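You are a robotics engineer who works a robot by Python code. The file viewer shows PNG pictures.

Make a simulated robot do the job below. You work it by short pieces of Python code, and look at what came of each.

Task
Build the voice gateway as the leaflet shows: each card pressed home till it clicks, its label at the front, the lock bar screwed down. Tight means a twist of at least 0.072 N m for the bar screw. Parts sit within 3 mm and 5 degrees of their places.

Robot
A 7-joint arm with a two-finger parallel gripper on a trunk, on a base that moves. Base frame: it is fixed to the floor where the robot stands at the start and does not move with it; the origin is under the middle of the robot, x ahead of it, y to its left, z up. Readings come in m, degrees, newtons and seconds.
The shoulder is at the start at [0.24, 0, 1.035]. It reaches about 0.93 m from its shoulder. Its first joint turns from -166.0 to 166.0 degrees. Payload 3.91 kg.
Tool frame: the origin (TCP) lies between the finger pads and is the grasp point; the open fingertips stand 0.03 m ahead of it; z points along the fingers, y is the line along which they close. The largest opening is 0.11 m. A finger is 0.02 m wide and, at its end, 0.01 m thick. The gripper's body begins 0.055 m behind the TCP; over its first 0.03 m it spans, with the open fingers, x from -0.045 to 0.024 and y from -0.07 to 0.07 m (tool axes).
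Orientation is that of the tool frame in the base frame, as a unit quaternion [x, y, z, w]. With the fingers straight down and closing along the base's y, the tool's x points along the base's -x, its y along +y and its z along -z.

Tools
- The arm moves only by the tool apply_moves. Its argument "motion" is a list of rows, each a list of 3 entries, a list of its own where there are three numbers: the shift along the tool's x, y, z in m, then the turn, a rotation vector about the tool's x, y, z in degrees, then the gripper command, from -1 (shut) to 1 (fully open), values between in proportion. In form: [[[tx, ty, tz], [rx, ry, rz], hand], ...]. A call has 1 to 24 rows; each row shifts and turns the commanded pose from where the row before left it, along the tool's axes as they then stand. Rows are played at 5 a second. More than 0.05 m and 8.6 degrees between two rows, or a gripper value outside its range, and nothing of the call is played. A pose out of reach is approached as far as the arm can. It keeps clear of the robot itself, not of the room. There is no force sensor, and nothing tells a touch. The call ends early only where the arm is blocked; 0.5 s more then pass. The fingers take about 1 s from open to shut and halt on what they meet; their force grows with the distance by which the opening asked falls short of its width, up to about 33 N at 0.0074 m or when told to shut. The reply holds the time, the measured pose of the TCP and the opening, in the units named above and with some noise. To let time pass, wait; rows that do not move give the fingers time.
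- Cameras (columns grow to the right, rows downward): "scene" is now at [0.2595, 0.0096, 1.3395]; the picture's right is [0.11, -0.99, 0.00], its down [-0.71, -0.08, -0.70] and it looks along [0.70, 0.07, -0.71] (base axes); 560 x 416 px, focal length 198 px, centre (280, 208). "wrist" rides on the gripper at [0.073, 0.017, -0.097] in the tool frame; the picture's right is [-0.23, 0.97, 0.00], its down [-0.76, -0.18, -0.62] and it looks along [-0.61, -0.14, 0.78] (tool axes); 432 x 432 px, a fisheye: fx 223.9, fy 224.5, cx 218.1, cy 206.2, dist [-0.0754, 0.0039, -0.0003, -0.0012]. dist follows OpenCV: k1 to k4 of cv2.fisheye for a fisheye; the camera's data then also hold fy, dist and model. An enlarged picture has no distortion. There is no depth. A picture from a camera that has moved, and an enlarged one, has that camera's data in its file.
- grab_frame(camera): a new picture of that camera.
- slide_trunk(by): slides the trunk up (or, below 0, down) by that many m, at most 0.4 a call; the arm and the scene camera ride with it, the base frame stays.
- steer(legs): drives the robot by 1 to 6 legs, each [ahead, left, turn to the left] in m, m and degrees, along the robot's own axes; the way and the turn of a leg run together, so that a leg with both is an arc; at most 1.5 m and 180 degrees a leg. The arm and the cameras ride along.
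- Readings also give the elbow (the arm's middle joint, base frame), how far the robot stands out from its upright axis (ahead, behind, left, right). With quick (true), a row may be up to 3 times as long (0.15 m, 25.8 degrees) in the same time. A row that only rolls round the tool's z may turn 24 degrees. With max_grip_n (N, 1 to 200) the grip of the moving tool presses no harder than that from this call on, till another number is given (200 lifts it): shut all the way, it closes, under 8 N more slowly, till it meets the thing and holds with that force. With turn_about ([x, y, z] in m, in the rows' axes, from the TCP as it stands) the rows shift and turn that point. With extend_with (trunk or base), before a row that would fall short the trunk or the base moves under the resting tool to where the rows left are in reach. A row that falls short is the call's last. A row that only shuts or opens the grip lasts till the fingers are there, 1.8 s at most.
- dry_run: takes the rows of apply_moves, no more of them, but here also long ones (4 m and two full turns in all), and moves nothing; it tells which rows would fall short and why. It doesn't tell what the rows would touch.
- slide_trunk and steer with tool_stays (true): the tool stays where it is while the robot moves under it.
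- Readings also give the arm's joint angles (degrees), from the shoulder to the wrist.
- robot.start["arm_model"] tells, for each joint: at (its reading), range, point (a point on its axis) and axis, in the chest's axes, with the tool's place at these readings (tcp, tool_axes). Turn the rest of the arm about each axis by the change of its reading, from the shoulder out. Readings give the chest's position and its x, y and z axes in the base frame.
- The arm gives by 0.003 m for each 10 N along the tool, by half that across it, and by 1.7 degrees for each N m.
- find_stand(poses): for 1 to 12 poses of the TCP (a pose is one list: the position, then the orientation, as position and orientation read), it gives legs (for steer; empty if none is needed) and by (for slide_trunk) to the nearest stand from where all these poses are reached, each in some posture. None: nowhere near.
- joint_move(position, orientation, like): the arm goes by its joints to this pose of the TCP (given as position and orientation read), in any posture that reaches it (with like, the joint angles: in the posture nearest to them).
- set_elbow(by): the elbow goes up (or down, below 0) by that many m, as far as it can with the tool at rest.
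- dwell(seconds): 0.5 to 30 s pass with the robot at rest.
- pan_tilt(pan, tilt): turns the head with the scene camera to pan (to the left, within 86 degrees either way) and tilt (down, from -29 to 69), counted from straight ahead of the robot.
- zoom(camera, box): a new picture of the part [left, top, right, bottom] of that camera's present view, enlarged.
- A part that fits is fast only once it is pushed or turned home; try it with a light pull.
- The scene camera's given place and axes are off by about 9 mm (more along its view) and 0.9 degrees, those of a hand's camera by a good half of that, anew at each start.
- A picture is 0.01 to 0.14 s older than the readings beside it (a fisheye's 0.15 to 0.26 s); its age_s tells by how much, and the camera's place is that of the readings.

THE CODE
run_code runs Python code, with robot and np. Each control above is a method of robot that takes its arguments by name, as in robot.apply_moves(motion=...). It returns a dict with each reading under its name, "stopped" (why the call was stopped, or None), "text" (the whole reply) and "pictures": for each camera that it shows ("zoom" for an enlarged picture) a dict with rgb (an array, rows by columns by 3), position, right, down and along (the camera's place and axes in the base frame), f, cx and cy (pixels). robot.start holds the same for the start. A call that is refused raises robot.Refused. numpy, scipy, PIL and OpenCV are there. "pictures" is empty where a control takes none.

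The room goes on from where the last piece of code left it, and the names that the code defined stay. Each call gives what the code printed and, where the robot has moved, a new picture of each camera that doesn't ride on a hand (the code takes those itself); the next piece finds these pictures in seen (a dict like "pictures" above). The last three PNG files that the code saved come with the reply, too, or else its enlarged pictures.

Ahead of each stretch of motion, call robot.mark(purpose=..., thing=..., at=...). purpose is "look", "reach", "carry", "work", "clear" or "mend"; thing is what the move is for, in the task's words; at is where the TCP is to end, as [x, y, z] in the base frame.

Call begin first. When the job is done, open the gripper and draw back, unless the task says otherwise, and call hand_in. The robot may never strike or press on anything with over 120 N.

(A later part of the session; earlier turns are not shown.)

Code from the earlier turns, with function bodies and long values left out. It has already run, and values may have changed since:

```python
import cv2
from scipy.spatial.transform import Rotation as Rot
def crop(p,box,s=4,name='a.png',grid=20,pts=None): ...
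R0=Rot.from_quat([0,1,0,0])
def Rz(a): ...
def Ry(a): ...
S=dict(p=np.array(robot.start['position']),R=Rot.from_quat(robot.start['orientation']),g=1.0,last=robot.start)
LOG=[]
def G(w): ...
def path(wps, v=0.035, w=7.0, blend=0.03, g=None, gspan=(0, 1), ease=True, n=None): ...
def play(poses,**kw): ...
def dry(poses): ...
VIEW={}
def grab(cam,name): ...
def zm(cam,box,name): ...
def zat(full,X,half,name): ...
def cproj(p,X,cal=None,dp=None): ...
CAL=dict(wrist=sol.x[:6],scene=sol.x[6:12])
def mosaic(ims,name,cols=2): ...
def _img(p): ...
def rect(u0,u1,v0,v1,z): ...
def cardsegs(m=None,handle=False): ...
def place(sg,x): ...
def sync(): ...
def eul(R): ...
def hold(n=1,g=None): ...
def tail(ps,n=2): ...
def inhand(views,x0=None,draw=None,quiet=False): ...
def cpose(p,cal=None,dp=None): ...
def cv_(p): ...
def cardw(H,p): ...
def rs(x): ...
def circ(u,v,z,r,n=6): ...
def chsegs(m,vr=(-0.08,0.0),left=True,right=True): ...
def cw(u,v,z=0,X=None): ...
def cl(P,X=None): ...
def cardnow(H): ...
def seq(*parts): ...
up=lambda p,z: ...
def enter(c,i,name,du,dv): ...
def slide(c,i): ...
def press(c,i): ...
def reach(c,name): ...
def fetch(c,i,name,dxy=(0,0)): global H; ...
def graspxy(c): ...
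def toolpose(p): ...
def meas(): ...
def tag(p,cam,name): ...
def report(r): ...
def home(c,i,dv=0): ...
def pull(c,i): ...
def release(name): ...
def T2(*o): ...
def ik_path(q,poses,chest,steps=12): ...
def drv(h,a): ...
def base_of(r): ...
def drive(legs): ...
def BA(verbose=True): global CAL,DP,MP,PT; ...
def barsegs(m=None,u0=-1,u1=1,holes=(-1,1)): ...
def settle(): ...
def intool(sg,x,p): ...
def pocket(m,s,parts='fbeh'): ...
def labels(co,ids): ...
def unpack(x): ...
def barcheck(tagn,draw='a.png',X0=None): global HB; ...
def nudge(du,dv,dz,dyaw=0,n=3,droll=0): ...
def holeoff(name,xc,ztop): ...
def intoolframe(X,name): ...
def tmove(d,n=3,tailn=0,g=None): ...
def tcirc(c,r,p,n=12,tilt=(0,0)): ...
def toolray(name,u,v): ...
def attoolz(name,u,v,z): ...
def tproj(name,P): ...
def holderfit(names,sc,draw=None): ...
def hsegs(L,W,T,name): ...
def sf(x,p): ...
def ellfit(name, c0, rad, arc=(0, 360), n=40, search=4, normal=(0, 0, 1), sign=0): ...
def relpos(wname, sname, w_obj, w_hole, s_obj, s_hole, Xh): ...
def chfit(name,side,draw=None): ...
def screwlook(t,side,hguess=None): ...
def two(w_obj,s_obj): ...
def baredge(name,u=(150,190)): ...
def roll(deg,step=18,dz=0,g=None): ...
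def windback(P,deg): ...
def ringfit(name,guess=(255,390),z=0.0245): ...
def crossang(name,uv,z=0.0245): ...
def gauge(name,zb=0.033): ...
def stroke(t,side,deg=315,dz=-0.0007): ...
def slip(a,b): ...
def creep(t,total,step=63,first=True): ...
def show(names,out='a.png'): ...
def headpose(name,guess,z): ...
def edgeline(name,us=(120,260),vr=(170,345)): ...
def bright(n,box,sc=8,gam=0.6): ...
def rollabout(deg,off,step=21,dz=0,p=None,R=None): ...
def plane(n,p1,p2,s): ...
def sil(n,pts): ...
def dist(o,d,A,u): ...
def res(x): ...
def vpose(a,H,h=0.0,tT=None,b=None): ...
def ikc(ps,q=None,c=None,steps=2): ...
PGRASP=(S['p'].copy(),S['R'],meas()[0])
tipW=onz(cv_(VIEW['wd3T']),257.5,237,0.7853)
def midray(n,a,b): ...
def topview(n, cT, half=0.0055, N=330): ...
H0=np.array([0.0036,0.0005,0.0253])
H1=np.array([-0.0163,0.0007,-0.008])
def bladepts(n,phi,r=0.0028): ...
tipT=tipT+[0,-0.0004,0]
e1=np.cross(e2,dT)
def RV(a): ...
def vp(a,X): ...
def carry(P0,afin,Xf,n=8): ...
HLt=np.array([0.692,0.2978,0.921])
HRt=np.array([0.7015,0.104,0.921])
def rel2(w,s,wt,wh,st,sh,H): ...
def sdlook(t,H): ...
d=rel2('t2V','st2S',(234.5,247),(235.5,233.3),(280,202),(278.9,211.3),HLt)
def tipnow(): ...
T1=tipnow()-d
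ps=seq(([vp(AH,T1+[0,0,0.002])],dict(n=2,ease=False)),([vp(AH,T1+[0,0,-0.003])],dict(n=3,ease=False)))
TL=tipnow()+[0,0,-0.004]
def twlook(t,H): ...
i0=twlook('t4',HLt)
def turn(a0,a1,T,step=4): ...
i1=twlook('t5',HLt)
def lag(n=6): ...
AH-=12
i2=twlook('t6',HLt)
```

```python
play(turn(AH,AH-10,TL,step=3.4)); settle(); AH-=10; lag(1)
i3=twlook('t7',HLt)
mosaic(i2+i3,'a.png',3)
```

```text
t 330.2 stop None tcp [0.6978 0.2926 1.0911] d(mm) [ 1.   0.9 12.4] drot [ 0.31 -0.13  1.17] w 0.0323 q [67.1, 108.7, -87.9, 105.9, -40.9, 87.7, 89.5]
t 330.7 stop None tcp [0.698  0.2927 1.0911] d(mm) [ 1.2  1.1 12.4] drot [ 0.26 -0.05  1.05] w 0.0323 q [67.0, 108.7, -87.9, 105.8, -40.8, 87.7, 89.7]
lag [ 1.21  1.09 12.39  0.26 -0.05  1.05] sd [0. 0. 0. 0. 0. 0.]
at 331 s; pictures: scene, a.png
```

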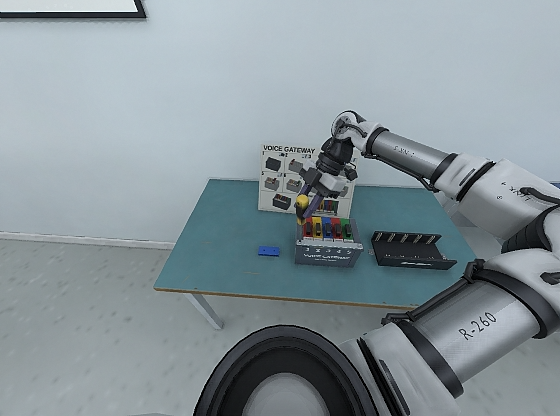

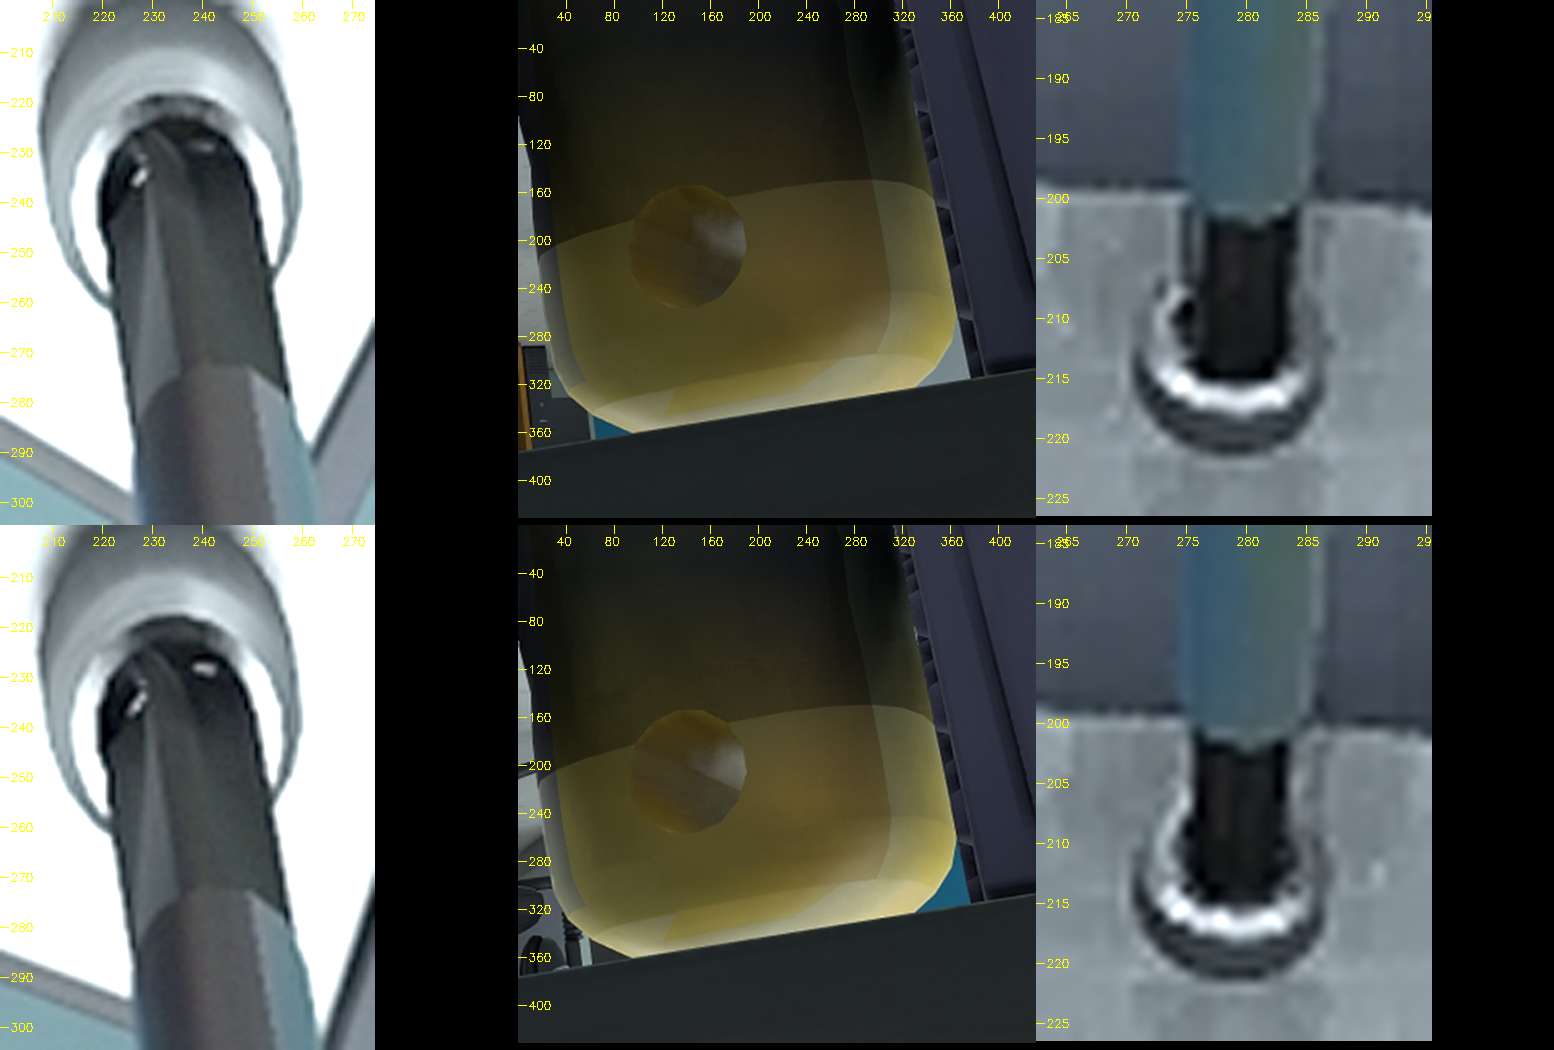

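```python
robot.mark(purpose='clear',thing='left bar screw',at=[float(x) for x in vp(AH,HLt+[0,0,0.015])[0]])
ps=seq(([vp(AH,T1+[0,0,0.004])],dict(n=3,ease=False)),([vp(AH,T1+[0,0,0.016])],dict(n=2,ease=False)))
play(ps); lag(1); zm('wrist',[174,35,218,79],'t8V')
AR=92; T1R=T1+(HRt-HLt)
robot.mark(purpose='reach',thing='right bar screw',at=[float(x) for x in vp(AR,HRt)[0]])
ps=path([vp(AH-4,T1+[0.001,-0.02,0.028]),vp(AR+2,T1R+[-0.001,0.015,0.028]),vp(AR,T1R+[0,0,0.016])],v=0.03,w=6,blend=0.02)
St=dict(S); S['p'],S['R'],S['g']=ps[-1]; ps+=path([vp(AR,T1R+[0,0,0.009])],n=2,ease=False); S.update(St)
ikc(ps); play(ps); settle(); lag(1)
im=sdlook('t9',HRt)
mosaic(im+[crop(VIEW['t8V'],[180,150,280,300],5,None,grid=10)],'a.png',3)
```

```text
t 332.8 stop None tcp [0.6946 0.2909 1.1081] d(mm) [-2.2 -0.8  6.4] drot [-0.29  0.4   0.14] w 0.0323 q [67.6, 110.2, -86.5, 105.5, -39.2, 88.8, 91.0]
lag [-2.2  -0.78  6.37 -0.29  0.4   0.14] sd [0. 0. 0. 0. 0. 0.]
margin 14 err 0.0000 [ 87. 103. -85.  97. -46.  89.  99.] elbow [ 0.35 -0.04  1.24]
t 336.0 stop None tcp [0.6995 0.0947 1.1031] d(mm) [-1.4 -0.7  8.4] drot [-0.11 -0.02  0.  ] w 0.0323 q [88.0, 106.6, -87.0, 96.2, -43.0, 88.3, 97.3]
t 336.5 stop None tcp [0.6996 0.0946 1.103 ] d(mm) [-1.3 -0.8  8.3] drot [-0.11 -0.01 -0.  ] w 0.0323 q [88.0, 106.6, -87.1, 96.1, -43.0, 88.3, 97.3]
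lag [-1.28 -0.83  8.27 -0.11 -0.01 -0.  ] sd [0. 0. 0. 0. 0. 0.]
at 337 s; pictures: scene, a.png
```

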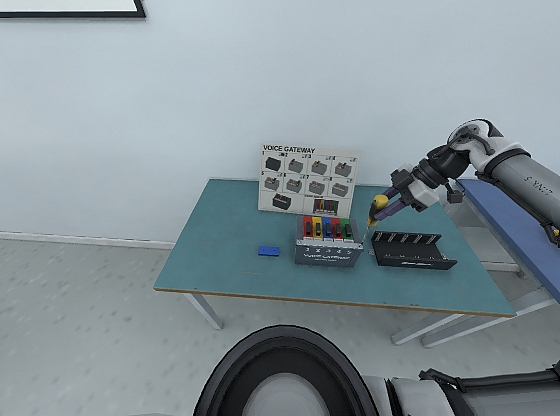

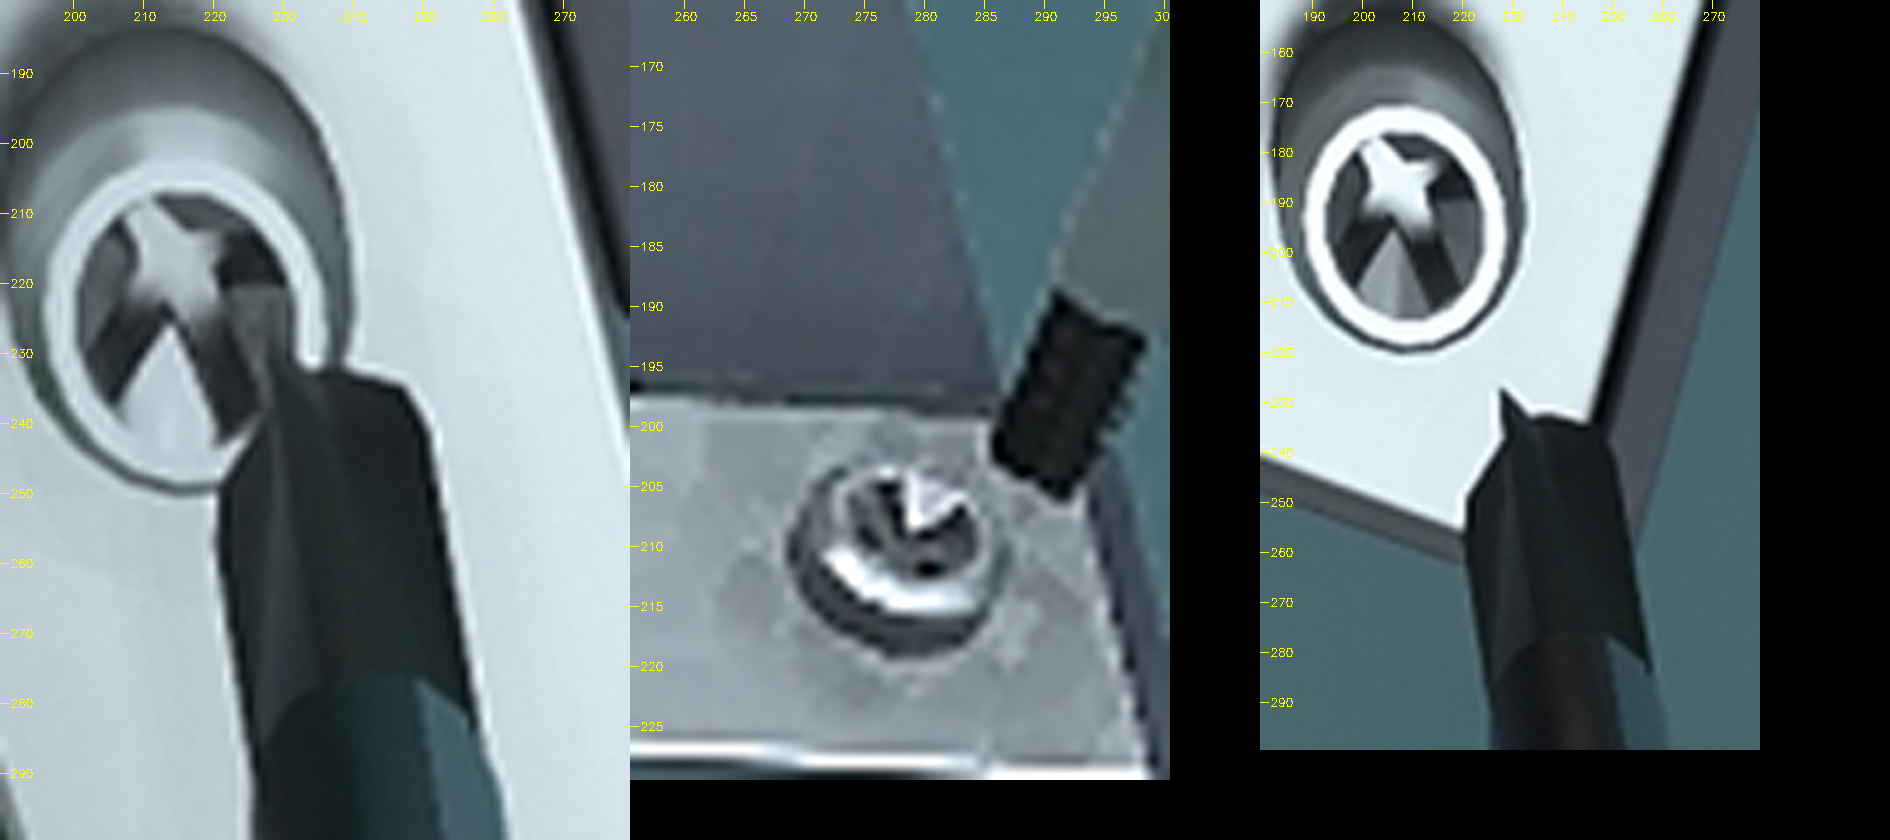

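```python
d=rel2('t9V','st9S',(234.2,234),(216,224.5),(288.7,204),(279.2,208.3),HRt)
tipT=tipT+0.0021*e1; dT=tipT-0.5*(H0+H1); dT/=np.linalg.norm(dT)
e2=np.array([0,1.,0]); e2-=dT*(e2@dT); e2/=np.linalg.norm(e2); e1=np.cross(e2,dT)
T1R=tipnow()-d
ps=seq(([vp(AR,T1R+[0,0,0.0035])],dict(n=3,ease=False)))
play(ps); settle()
mosaic(sdlook('t10',HRt),'a.png',3)
```

```text
tip - head (mm) [-3.08 -2.27  8.68]
t 337.4 stop None tcp [0.7033 0.0944 1.0983] d(mm) [-0.7 -1.2  8.9] drot [-0.28  0.1  -0.05] w 0.0323 q [87.4, 106.0, -87.6, 95.7, -43.2, 87.9, 97.1]
t 337.9 stop None tcp [0.7031 0.0943 1.0985] d(mm) [-0.9 -1.3  9.1] drot [-0.29  0.09 -0.06] w 0.0323 q [87.4, 106.0, -87.6, 95.7, -43.2, 87.9, 97.1]
at 338 s; pictures: scene, a.png
```

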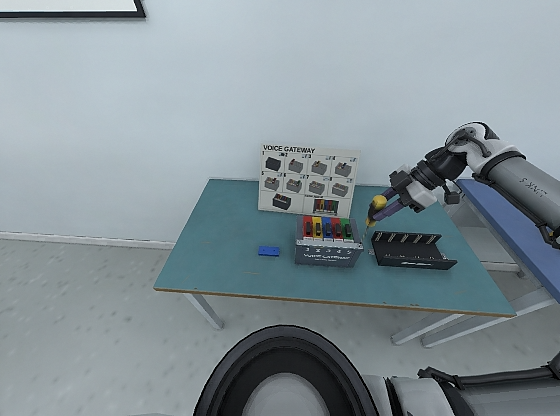

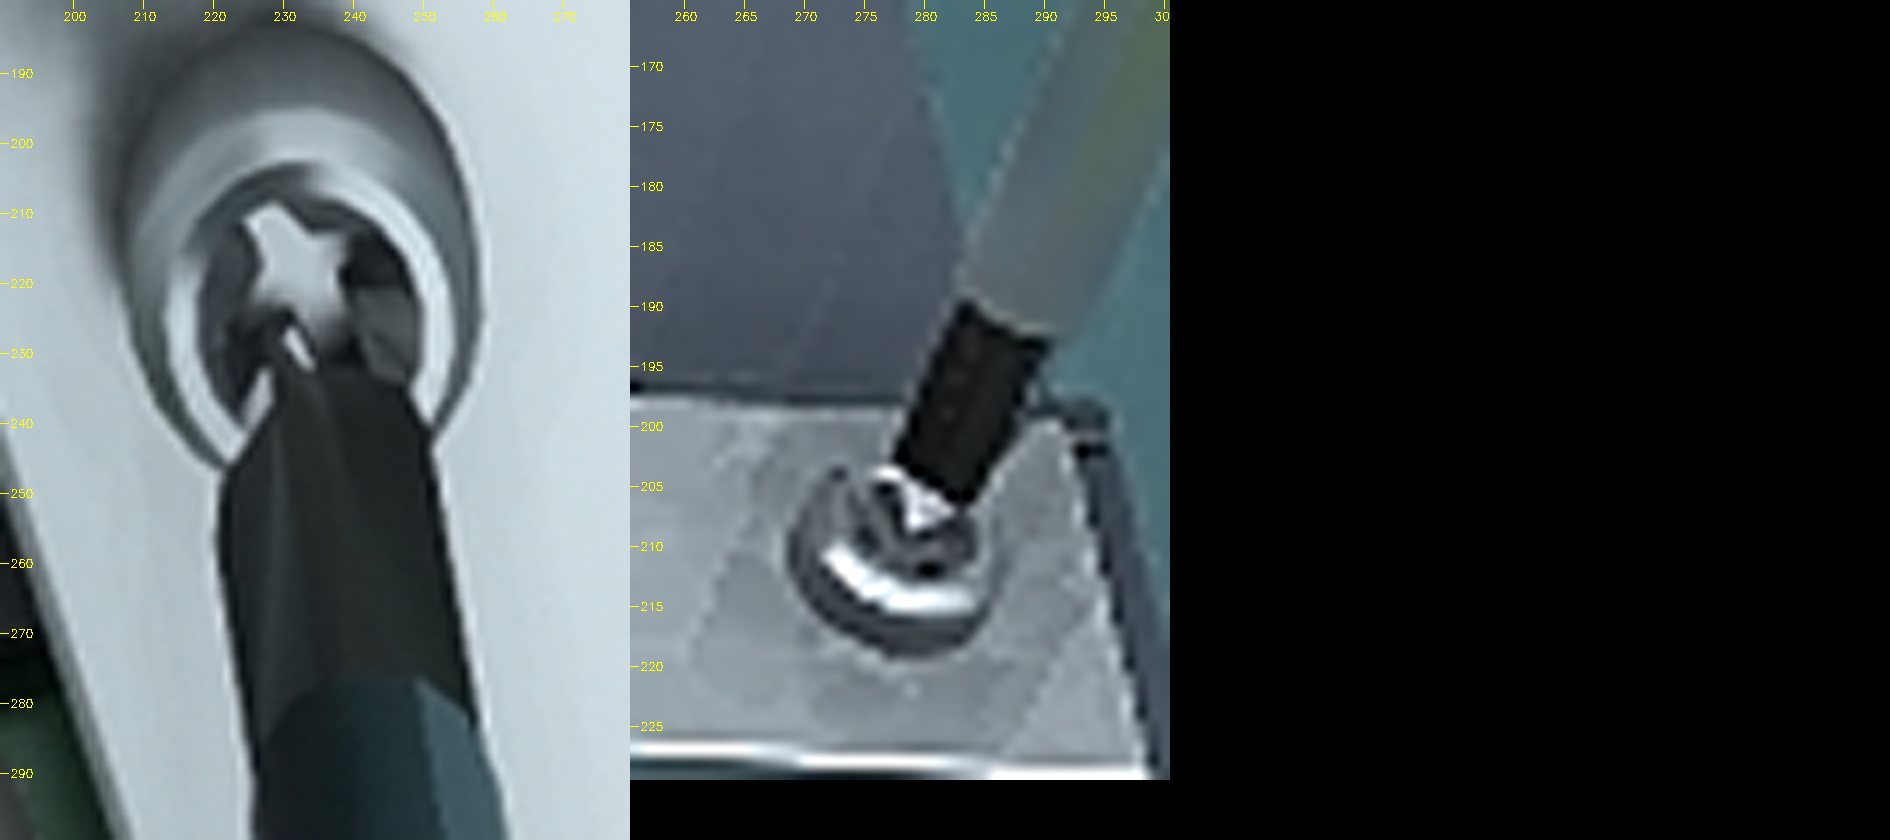

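```python
d=rel2('t10V','st10S',(234.2,234),(233.8,225),(280.4,204.6),(279.2,208.3),HRt)
T1R=tipnow()-d; TR_=T1R+[0,0,-0.0065]
robot.mark(purpose='work',thing='right bar screw',at=[float(x) for x in vp(AR,HRt-[0,0,0.002])[0]])
ps=seq(([vp(AR,T1R+[0,0,0.001])],dict(n=1,ease=False)),([vp(AR,TR_)],dict(n=4,ease=False)))
play(ps); settle(); lag(1)
j0=twlook('t11',HRt)
mosaic(i0+j0,'a.png',3)
```

```text
tip - head (mm) [ 0.26 -0.07  2.76]
t 339.1 stop None tcp [0.7013 0.0956 1.0935] d(mm) [-2.4 -0.1 13.3] drot [-0.18  0.21  0.05] w 0.0323 q [87.3, 105.5, -88.1, 95.8, -43.6, 87.6, 96.9]
t 339.6 stop None tcp [0.7012 0.0955 1.0935] d(mm) [-2.5 -0.1 13.3] drot [-0.15  0.18  0.11] w 0.0323 q [87.3, 105.5, -88.1, 95.8, -43.6, 87.6, 96.8]
lag [-2.54 -0.15 13.29 -0.15  0.18  0.11] sd [0. 0. 0. 0. 0. 0.]
at 340 s; pictures: scene, a.png
```

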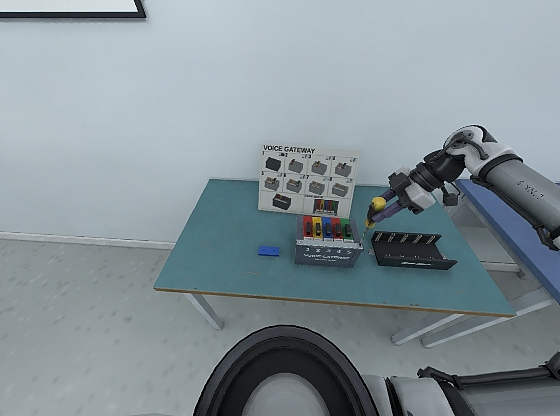

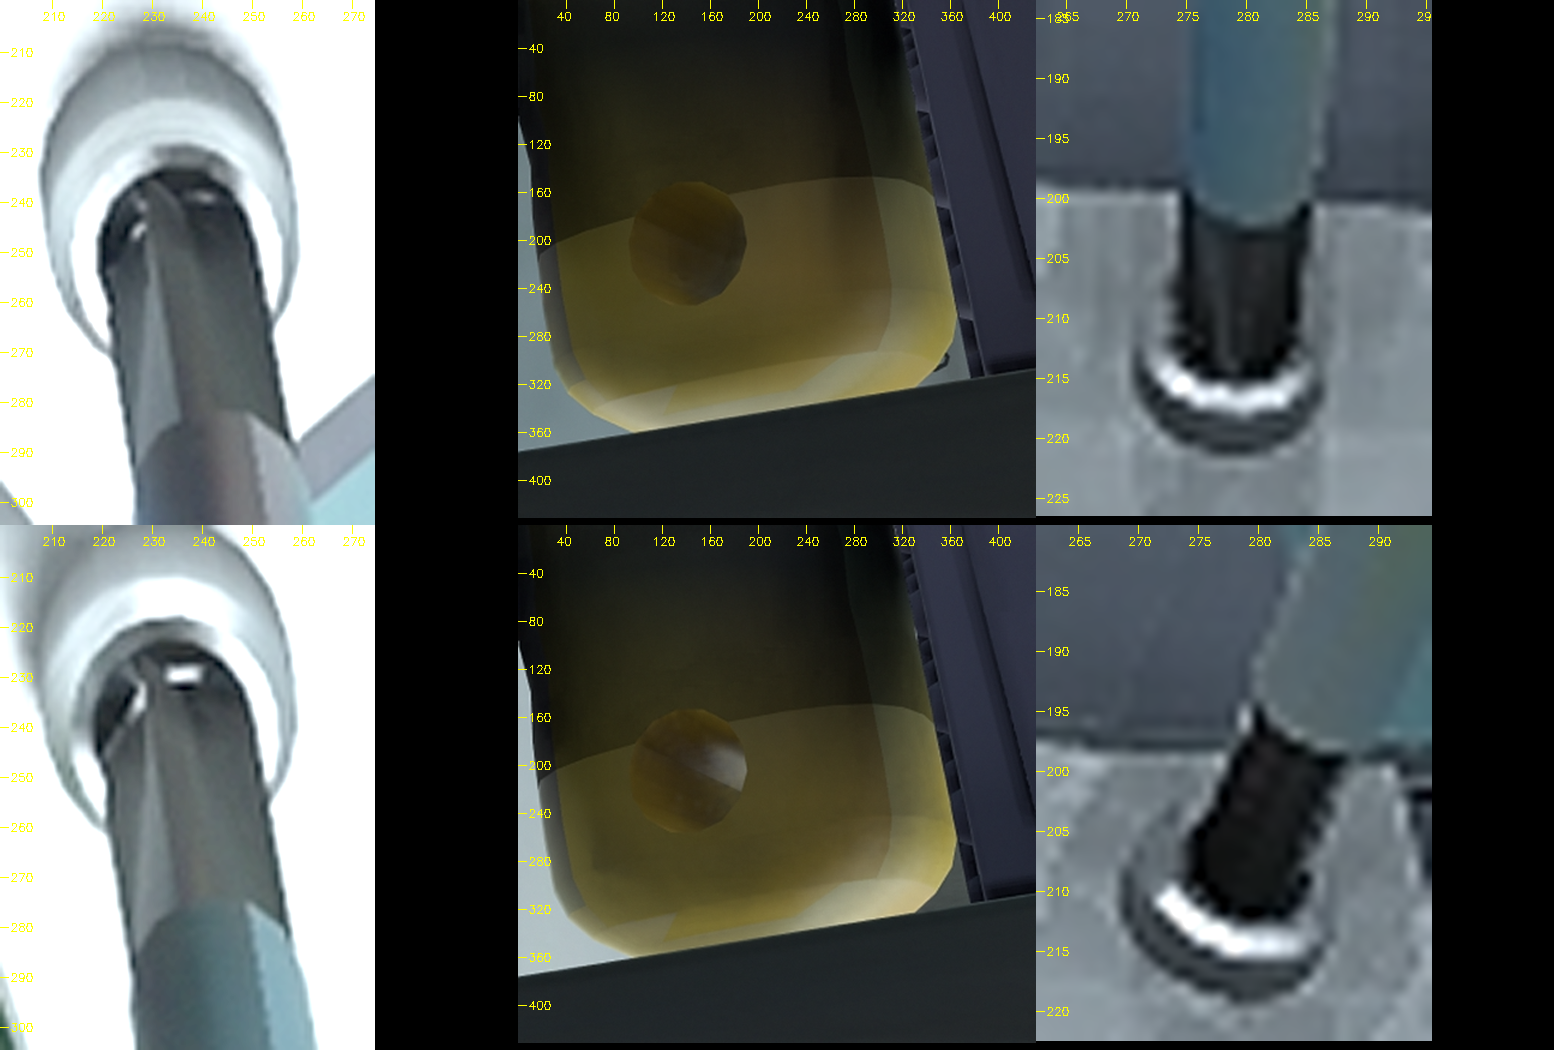

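```python
TR_=TR_+[0,0,-0.0007]
play(turn(AR,AR-14,TR_,step=3.6)); settle(); AR-=14; lag(1)
j1=twlook('t12',HRt)
mosaic(j0+j1,'a.png',3)
```

```text
t 340.8 stop None tcp [0.6992 0.0955 1.0929] d(mm) [-2.2 -0.2 13.4] drot [ 0.23 -0.24  0.72] w 0.0323 q [92.0, 106.9, -88.1, 100.7, -43.0, 79.1, 107.5]
t 341.3 stop None tcp [0.6993 0.0956 1.0929] d(mm) [-2.1 -0.1 13.4] drot [ 0.25 -0.2   0.64] w 0.0323 q [92.0, 106.9, -88.2, 100.7, -43.0, 79.1, 107.5]
lag [-2.07 -0.13 13.42  0.25 -0.2   0.64] sd [0. 0. 0. 0. 0. 0.]
at 341 s; pictures: scene, a.png
```

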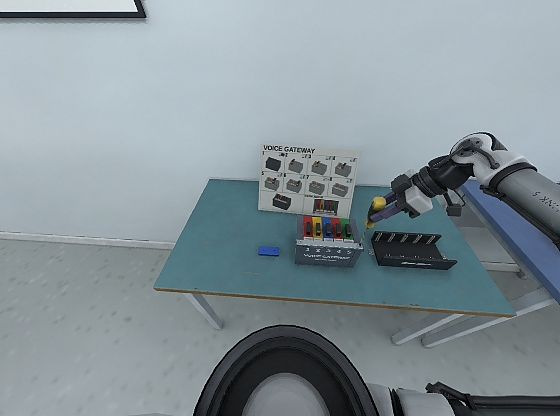

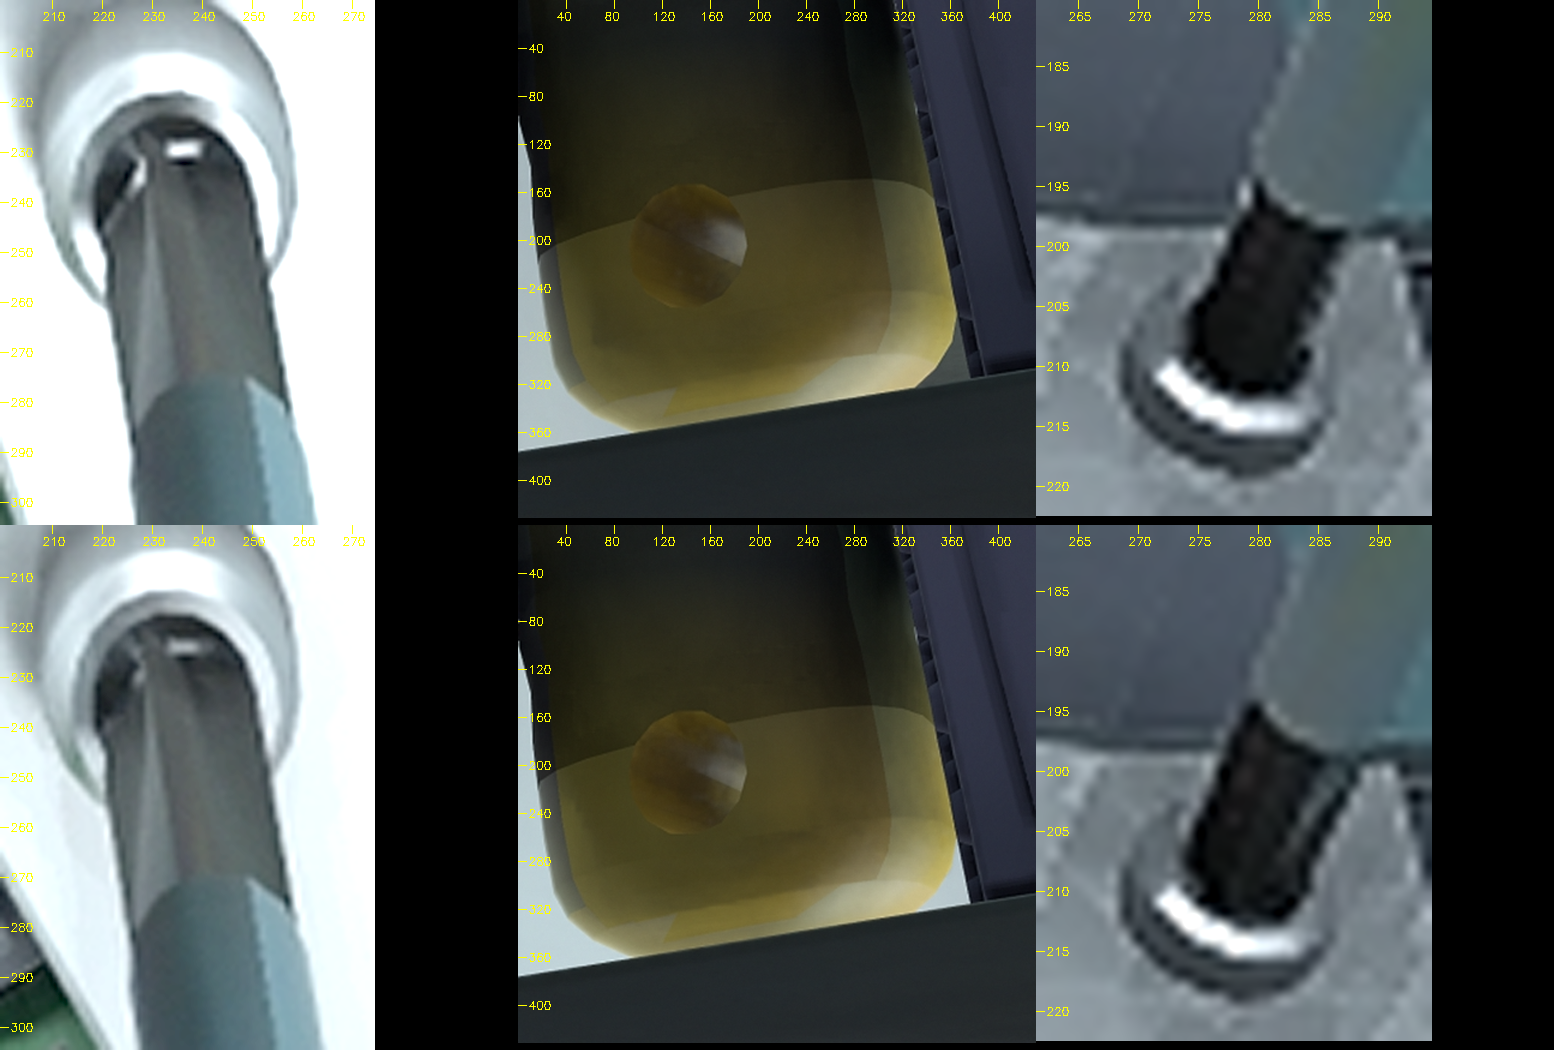

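```python
play(turn(AR,AR-16,TR_,step=3.6)); settle(); AR-=16; lag(1)
j2=twlook('t13',HRt)
mosaic(j1+j2,'a.png',3)
```

```text
t 342.6 stop None tcp [0.6974 0.0957 1.0933] d(mm) [-1.3 -0.8 13.8] drot [-0.07 -0.48  0.85] w 0.0323 q [97.2, 109.5, -87.9, 107.3, -44.1, 68.7, 121.6]
t 343.1 stop None tcp [0.6966 0.0964 1.0924] d(mm) [-2.1 -0.  12.9] drot [ 0.02 -0.48  0.74] w 0.0323 q [97.2, 109.5, -87.9, 107.3, -44.1, 68.6, 121.7]
lag [-2.12 -0.05 12.91  0.02 -0.48  0.74] sd [0. 0. 0. 0. 0. 0.]
at 343 s; pictures: scene, a.png
```

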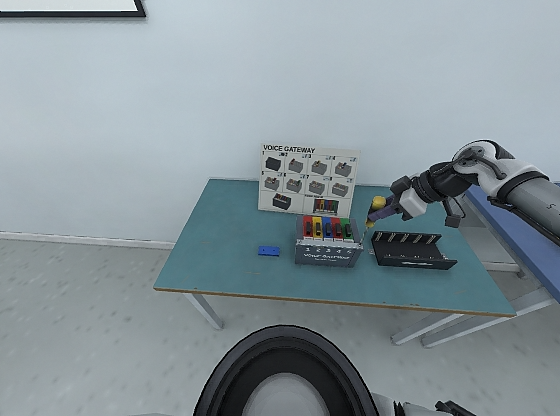

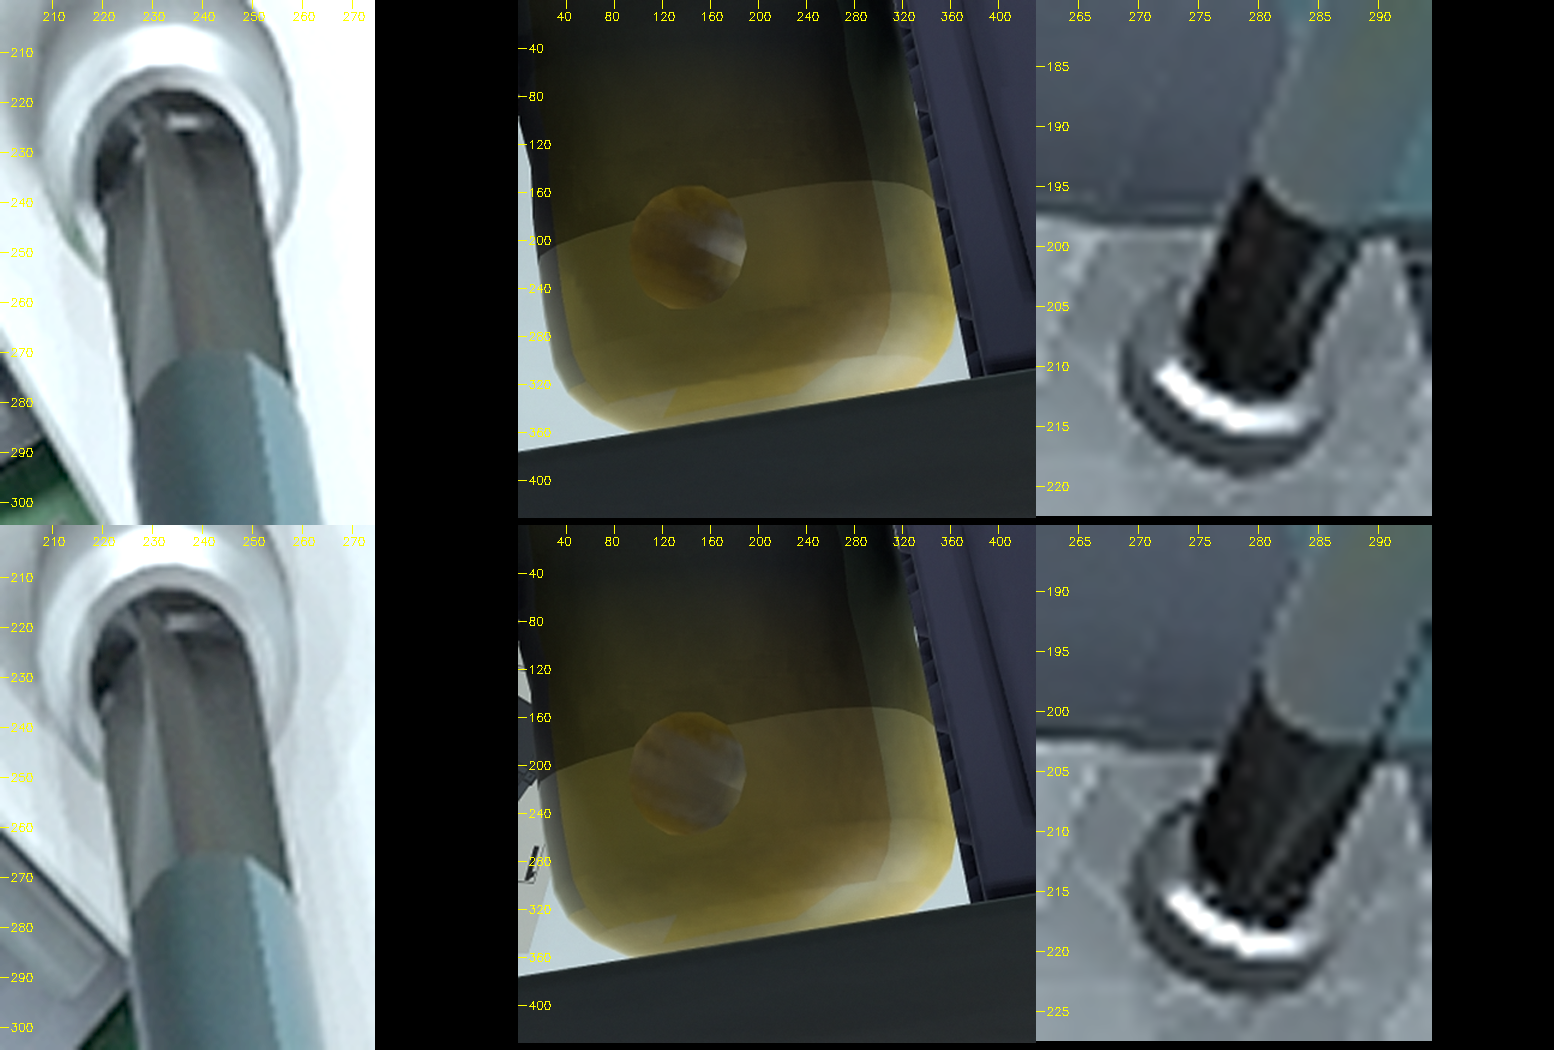

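```python
for p,qt,r in LOG[-34:]:
    Rc=Rot.from_quat(qt); Rm=Rot.from_quat(r['orientation']); e=np.degrees((Rc.inv()*Rm).as_rotvec()); dp=Rc.inv().apply(np.array(r['position'])-p)*1e3
    print('t %.1f'%r['t'],'rot tool',e.round(2),'about driver %.2f e1 %.2f'%(e@dT,e@e1),'pos e1 %.1f e2 %.1f d %.1f'%(dp@e1,dp@e2,dp@dT),r['joint angles'][4:])
def hshift(a,b):
    A_=cv2.cvtColor(VIEW[a]['rgb'].astype(np.uint8),cv2.COLOR_RGB2GRAY).astype(np.float32); out=[]
    for n in (a,b):
        uv,rr=None,None
        g=VIEW[n]['rgb'].astype(np.float32); g=cv2.GaussianBlur(g[...,0]*0.3+g[...,1]*0.7,(0,0),1.2)
        row=g[195:215].mean(0); dr=np.abs(np.gradient(row)); 
        def pk(lo,hi):
            i=lo+np.argmax(dr[lo:hi]); w=dr[i-2:i+3]; return (np.arange(i-2,i+3)*w).sum()/w.sum()
        out.append([pk(85,100),pk(182,198)])
    return np.array(out)[1]
for n in ['t4','t5','t6','t7','t11','t12','t13']: print(n,hshift('t4H',n+'H').round(2))
print(VIEW['t4H']['f'])
```

```text
t 302.4 rot tool [0.1  0.05 0.1 ] about driver 0.14 e1 0.04 pos e1 2.7 e2 0.4 d -4.7 [-65.6, 88.2, 156.5]
t 307.7 rot tool [ 0.09 -0.08 -0.21] about driver -0.13 e1 0.19 pos e1 5.2 e2 -1.1 d -3.3 [-131.8, 93.4, 118.4]
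t 308.2 rot tool [ 0.09 -0.08 -0.21] about driver -0.13 e1 0.19 pos e1 5.3 e2 -0.8 d -3.4 [-131.8, 93.4, 118.5]
t 310.2 rot tool [ 0.04 -0.13 -0.17] about driver -0.12 e1 0.12 pos e1 6.4 e2 -1.9 d -1.1 [-140.5, 92.6, 123.0]
t 310.7 rot tool [ 0.04 -0.13 -0.17] about driver -0.12 e1 0.12 pos e1 6.5 e2 -1.8 d -1.0 [-140.4, 92.5, 123.0]
t 312.5 rot tool [-0.12 -0.12  0.14] about driver 0.06 e1 -0.17 pos e1 5.7 e2 -1.2 d -0.1 [-140.1, 92.2, 124.0]
t 313.0 rot tool [-0.12 -0.12  0.14] about driver 0.06 e1 -0.17 pos e1 5.7 e2 -1.1 d -0.1 [-140.1, 92.2, 124.0]
t 315.0 rot tool [-0.32 -0.13  0.03] about driver -0.14 e1 -0.29 pos e1 6.5 e2 -0.7 d -1.9 [-133.9, 93.4, 119.7]
t 315.5 rot tool [-0.32 -0.13  0.03] about driver -0.14 e1 -0.29 pos e1 6.3 e2 -0.6 d -1.9 [-134.0, 93.4, 119.7]
t 321.1 rot tool [-0.14 -0.05 -0.13] about driver -0.18 e1 -0.05 pos e1 -0.4 e2 0.6 d -6.1 [-44.9, 108.0, 69.8]
t 321.6 rot tool [-0.1   0.17 -0.14] about driver -0.17 e1 -0.01 pos e1 -0.4 e2 0.3 d -6.0 [-45.0, 107.9, 69.9]
t 323.1 rot tool [-0.1   0.17 -0.14] about driver -0.17 e1 -0.01 pos e1 0.9 e2 0.4 d -7.7 [-47.4, 105.9, 69.5]
t 323.6 rot tool [-0.1   0.17 -0.14] about driver -0.17 e1 -0.01 pos e1 1.1 e2 -0.3 d -8.6 [-47.3, 105.9, 69.5]
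t 324.8 rot tool [-0.    0.12  0.02] about driver 0.02 e1 -0.01 pos e1 0.1 e2 1.2 d -9.3 [-46.4, 103.5, 66.0]
t 325.3 rot tool [-0.03  0.12 -0.09] about driver -0.09 e1 0.02 pos e1 -0.0 e2 1.4 d -9.3 [-46.4, 103.5, 66.0]
t 326.0 rot tool [ 0.08  0.1  -0.12] about driver -0.06 e1 0.13 pos e1 0.1 e2 1.2 d -13.2 [-46.4, 103.6, 65.9]
t 326.5 rot tool [ 0.06 -0.04 -0.09] about driver -0.05 e1 0.10 pos e1 0.2 e2 1.2 d -13.2 [-46.4, 103.6, 65.9]
t 327.4 rot tool [-0.03 -0.29 -0.62] about driver -0.54 e1 0.29 pos e1 0.4 e2 -0.4 d -14.1 [-43.9, 98.7, 74.0]
t 327.9 rot tool [-0.14 -0.36 -0.48] about driver -0.47 e1 0.13 pos e1 0.6 e2 -0.7 d -14.0 [-43.8, 98.7, 74.2]
t 328.8 rot tool [-0.35 -0.32 -1.03] about driver -1.06 e1 0.23 pos e1 -0.6 e2 -0.8 d -13.0 [-42.0, 93.1, 82.4]
t 329.3 rot tool [-0.11 -0.26 -0.72] about driver -0.67 e1 0.27 pos e1 -0.4 e2 -0.7 d -13.0 [-41.9, 93.0, 82.6]
t 330.2 rot tool [-0.29 -0.05 -1.09] about driver -1.09 e1 0.32 pos e1 0.3 e2 -1.3 d -13.4 [-40.9, 87.7, 89.5]
t 330.7 rot tool [-0.3  -0.16 -0.93] about driver -0.95 e1 0.22 pos e1 0.4 e2 -1.7 d -13.4 [-40.8, 87.7, 89.7]
t 332.8 rot tool [-0.39  0.15  0.1 ] about driver -0.12 e1 -0.39 pos e1 -1.4 e2 1.0 d -6.9 [-39.2, 88.8, 91.0]
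t 336.0 rot tool [0.05 0.26 0.1 ] about driver 0.11 e1 -0.00 pos e1 1.8 e2 0.6 d -9.4 [-43.0, 88.3, 97.3]
t 336.5 rot tool [0.05 0.26 0.1 ] about driver 0.11 e1 -0.00 pos e1 1.9 e2 0.6 d -9.3 [-43.0, 88.3, 97.3]
t 337.4 rot tool [-0.04  0.4   0.03] about driver 0.00 e1 -0.05 pos e1 1.2 e2 2.4 d -7.3 [-43.2, 87.9, 97.1]
t 337.9 rot tool [-0.04  0.4   0.03] about driver 0.00 e1 -0.05 pos e1 1.3 e2 2.5 d -7.4 [-43.2, 87.9, 97.1]
t 339.1 rot tool [-0.14  0.3  -0.03] about driver -0.10 e1 -0.10 pos e1 0.0 e2 1.6 d -11.6 [-43.6, 87.6, 96.9]
t 339.6 rot tool [-0.18  0.3  -0.18] about driver -0.25 e1 -0.06 pos e1 0.0 e2 1.7 d -11.6 [-43.6, 87.6, 96.8]
t 340.8 rot tool [-0.22 -0.25 -0.77] about driver -0.77 e1 0.21 pos e1 1.3 e2 1.9 d -12.7 [-43.0, 79.1, 107.5]
t 341.3 rot tool [-0.2  -0.23 -0.7 ] about driver -0.70 e1 0.19 pos e1 1.3 e2 1.7 d -12.7 [-43.0, 79.1, 107.5]
t 342.6 rot tool [-0.06 -0.14 -0.95] about driver -0.84 e1 0.44 pos e1 0.2 e2 0.1 d -13.1 [-44.1, 68.7, 121.6]
t 343.1 rot tool [-0.   -0.17 -0.76] about driver -0.65 e1 0.39 pos e1 0.2 e2 0.0 d -13.1 [-44.1, 68.6, 121.7]
t4 [ 92.89 189.1 ]
t5 [ 92.9  188.07]
t6 [ 93.12 189.27]
t7 [ 94.05 189.16]
t11 [ 95.9  189.69]
t12 [ 95.04 189.18]
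t13 [ 96.11 189.16]
1275.4
at 343 s; pictures: none, as the robot has not moved
```

```python
robot.mark(purpose='clear',thing='right bar screw',at=[float(x) for x in vp(AR,HRt+[0,0,0.015])[0]])
ps=seq(([vp(AR,T1R+[0,0,0.004])],dict(n=3,ease=False)),([vp(AR,T1R+[0,0,0.018])],dict(n=2,ease=False)))
play(ps); lag(1); zm('wrist',[174,35,218,79],'t14V')
RB=Rz(7.3)*Ry(-55+1.3)*Rz(180)*R0; PB=PGRASP[0].copy()
print('tip back',PB+[0,0,0.0055]+RB.apply(tipT+0.0015*e1),tipW)
P0=S['p'].copy(); Rs=S['R']; beta=31.1
Rn=lambda s:Rz(7.3+s*(AR-187.3))*Ry(-53.7+s*(53.7+beta))*Rz(180)*R0
corr=Rn(1).inv()*Rs; wps=[]
PE=PB+[0,0,0.06]
for s in np.linspace(1,0,11)[1:]:
    f=1-s; p=P0*(1-f)+PE*f; p[2]+=0.10*np.sin(np.pi*f**0.9); 
    wps.append((p,Rn(s)*Rot.from_rotvec(corr.as_rotvec()*s)))
ps=path(wps,v=0.04,w=7.3,blend=0.02); print(len(ps)); o=ikc(ps)
for (p,R,g),x in list(zip(ps,o))[::2]: print(p.round(3),'tip',(p+R.apply(tipT)).round(3),x[0].round(0),x[3].round(2))
dry(ps)
crop(VIEW['t14V'],[180,120,290,300],5,'a.png',grid=10);
```

```text
t 344.5 stop None tcp [0.6986 0.0962 1.1117] d(mm) [-0.1 -0.2  7. ] drot [-0.1   0.04  0.05] w 0.0323 q [97.1, 109.3, -85.2, 106.4, -44.3, 71.3, 124.0]
lag [-0.13 -0.25  7.   -0.1   0.04  0.05] sd [0. 0. 0. 0. 0. 0.]
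tip back [0.8563 0.7126 0.7847] [0.8565 0.7113 0.7853]
23
margin 10 err 0.0000 [  -9.   97. -123.  113. -144.   87.  130.] elbow [0.65 0.39 1.18]
[0.698 0.108 1.107] tip [0.7   0.112 0.932] [ 96. 109. -85. 108. -46.  72. 125.] [ 0.3  -0.03  1.28]
[0.697 0.159 1.119] tip [0.693 0.142 0.944] [ 89. 111. -82. 110. -49.  77. 125.] [ 0.33 -0.02  1.3 ]
[0.696 0.214 1.123] tip [0.694 0.173 0.953] [ 82. 113. -79. 113. -53.  82. 127.] [ 0.38 -0.01  1.31]
[0.695 0.269 1.12 ] tip [0.705 0.205 0.957] [ 72. 114. -78. 116. -58.  86. 128.] [0.43 0.01 1.31]
[0.693 0.324 1.108] tip [0.724 0.243 0.956] [ 62. 114. -79. 119. -65.  89. 129.] [0.48 0.04 1.31]
[0.692 0.379 1.089] tip [0.749 0.289 0.949] [ 51. 113. -81. 122. -73.  91. 130.] [0.53 0.08 1.31]
[0.691 0.434 1.061] tip [0.777 0.345 0.937] [ 39. 112. -86. 123. -82.  93. 131.] [0.58 0.13 1.3 ]
[0.689 0.489 1.026] tip [0.805 0.41  0.921] [ 27. 111. -92. 124. -93.  93. 131.] [0.61 0.18 1.29]
[0.688 0.544 0.986] tip [0.83  0.485 0.901] [  16.  108. -100.  124. -106.   93.  131.] [0.64 0.25 1.27]
[0.687 0.599 0.941] tip [0.847 0.568 0.878] [   6.  105. -109.  121. -120.   92.  131.] [0.65 0.31 1.24]
[0.685 0.654 0.894] tip [0.856 0.656 0.853] [  -3.  100. -118.  117. -135.   90.  130.] [0.65 0.36 1.21]
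[0.684 0.688 0.864] tip [0.856 0.713 0.838] [  -9.   97. -123.  113. -144.   87.  130.] [0.65 0.39 1.18]
every row is in reach
at 345 s; pictures: scene, a.png
```

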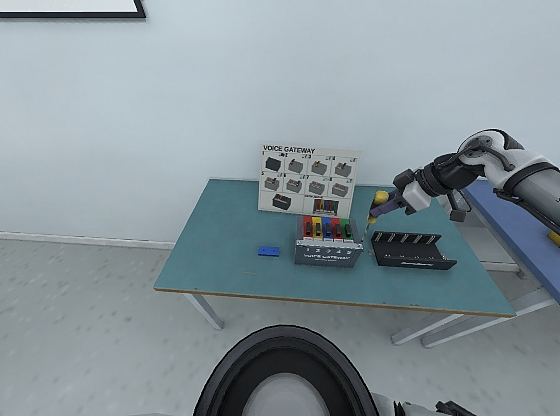

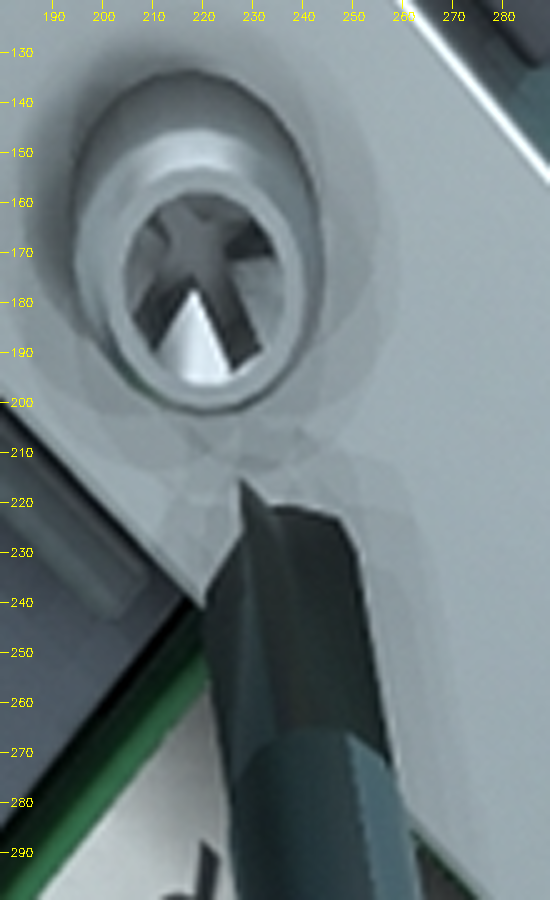

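```python
wps=[]
for s in np.linspace(1,0,11)[1:]:
    f=1-s; p=P0*(1-f)+PE*f; p[2]+=0.112*np.sin(np.pi*f**0.82)
    wps.append((p,Rn(s)*Rot.from_rotvec(corr.as_rotvec()*s)))
wps[-1]=(PB+[0,0,0.045],RB)
ps=path(wps,v=0.04,w=7.3,blend=0.02)
St=dict(S); S['p'],S['R'],S['g']=ps[-1]; ps2=path([(PB+[0,0,0.012],RB)],n=3,ease=False); S.update(St)
print(len(ps)); ikc(ps+ps2); print(min((p+R.apply(tipT))[2] for p,R,g in ps if 0.15<(p+R.apply(tipT))[1]<0.34))
robot.mark(purpose='carry',thing='screwdriver',at=[0.6843,0.6879,0.809])
play(ps); play(ps2); settle(); lag(1)
w=grab('wrist','u1'); zm('wrist',[120,40,320,260],'u1B')
mosaic([crop(VIEW[n],[100,60,350,432],2,None,grid=40) for n in ['wd3B','u1B']],'a.png')
```

```text
23
margin 10 err 0.0000 [ -11.   92. -127.  109. -148.   86.  132.] elbow [0.65 0.4  1.15]
0.9525011894292661
t 349.7 stop None tcp [0.6851 0.6876 0.8529] d(mm) [ 0.6 -0.3  4.4] drot [-0.11  0.24 -0.09] w 0.0323 q [-9.0, 96.9, -124.3, 112.3, -144.1, 86.6, 130.9]
t 350.6 stop None tcp [0.6842 0.6872 0.822 ] d(mm) [-0.3 -0.7  6.5] drot [-0.18  0.28 -0.16] w 0.0323 q [-10.7, 94.4, -127.1, 109.9, -146.1, 85.7, 133.0]
t 351.1 stop None tcp [0.6842 0.687  0.822 ] d(mm) [-0.3 -0.9  6.5] drot [-0.17  0.3  -0.14] w 0.0323 q [-10.7, 94.4, -127.1, 109.9, -146.1, 85.7, 133.0]
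lag [-0.35 -0.88  6.55 -0.17  0.3  -0.14] sd [0. 0. 0. 0. 0. 0.]
at 351 s; pictures: scene, a.png
```

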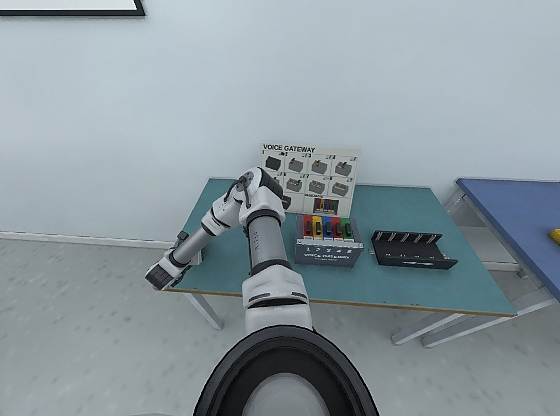

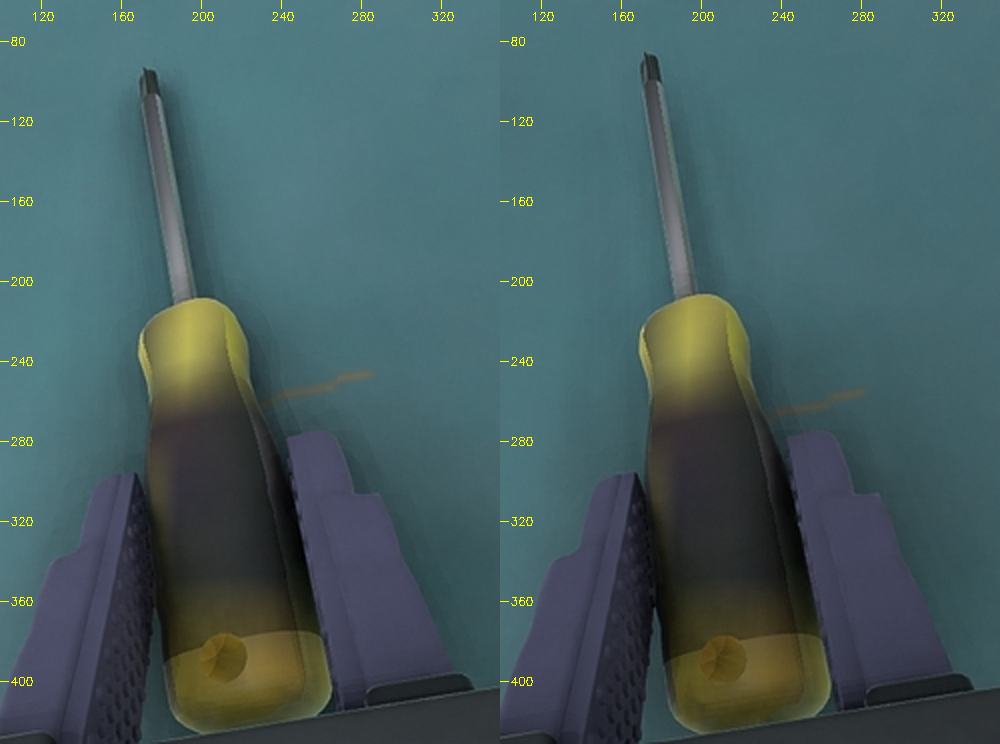

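```python
PB2=S['p']+[0,0.0005,-0.0142]
play(path([(PB2,RB)],n=4,ease=False)); settle(); lag(1)
zm('wrist',[120,40,320,260],'u2B')
z=meas()[0][2]
if z<0.8108:
    robot.mark(purpose='clear',thing='screwdriver',at=[0.675,0.687,0.90])
    play([(PB2,RB,G(0.034)),(PB2,RB,G(0.046))]); settle()
zm('wrist',[120,40,320,260],'u3B')
mosaic([crop(VIEW[n],[100,60,350,432],2,None,grid=40) for n in ['wd3B','u2B','u3B']],'a.png',3)
```

```text
t 352.3 stop None tcp [0.6838 0.6874 0.8108] d(mm) [-0.7 -1.   9.5] drot [-0.04 -0.06 -0.02] w 0.0323 q [-11.1, 92.9, -128.1, 108.6, -147.7, 85.5, 133.6]
t 352.8 stop None tcp [0.6838 0.6874 0.8108] d(mm) [-0.7 -1.   9.5] drot [-0.04 -0.05 -0.03] w 0.0323 q [-11.1, 92.9, -128.1, 108.6, -147.7, 85.5, 133.6]
lag [-0.66 -1.05  9.5  -0.04 -0.05 -0.03] sd [0. 0. 0. 0. 0. 0.]
at 353 s; pictures: scene, a.png
```

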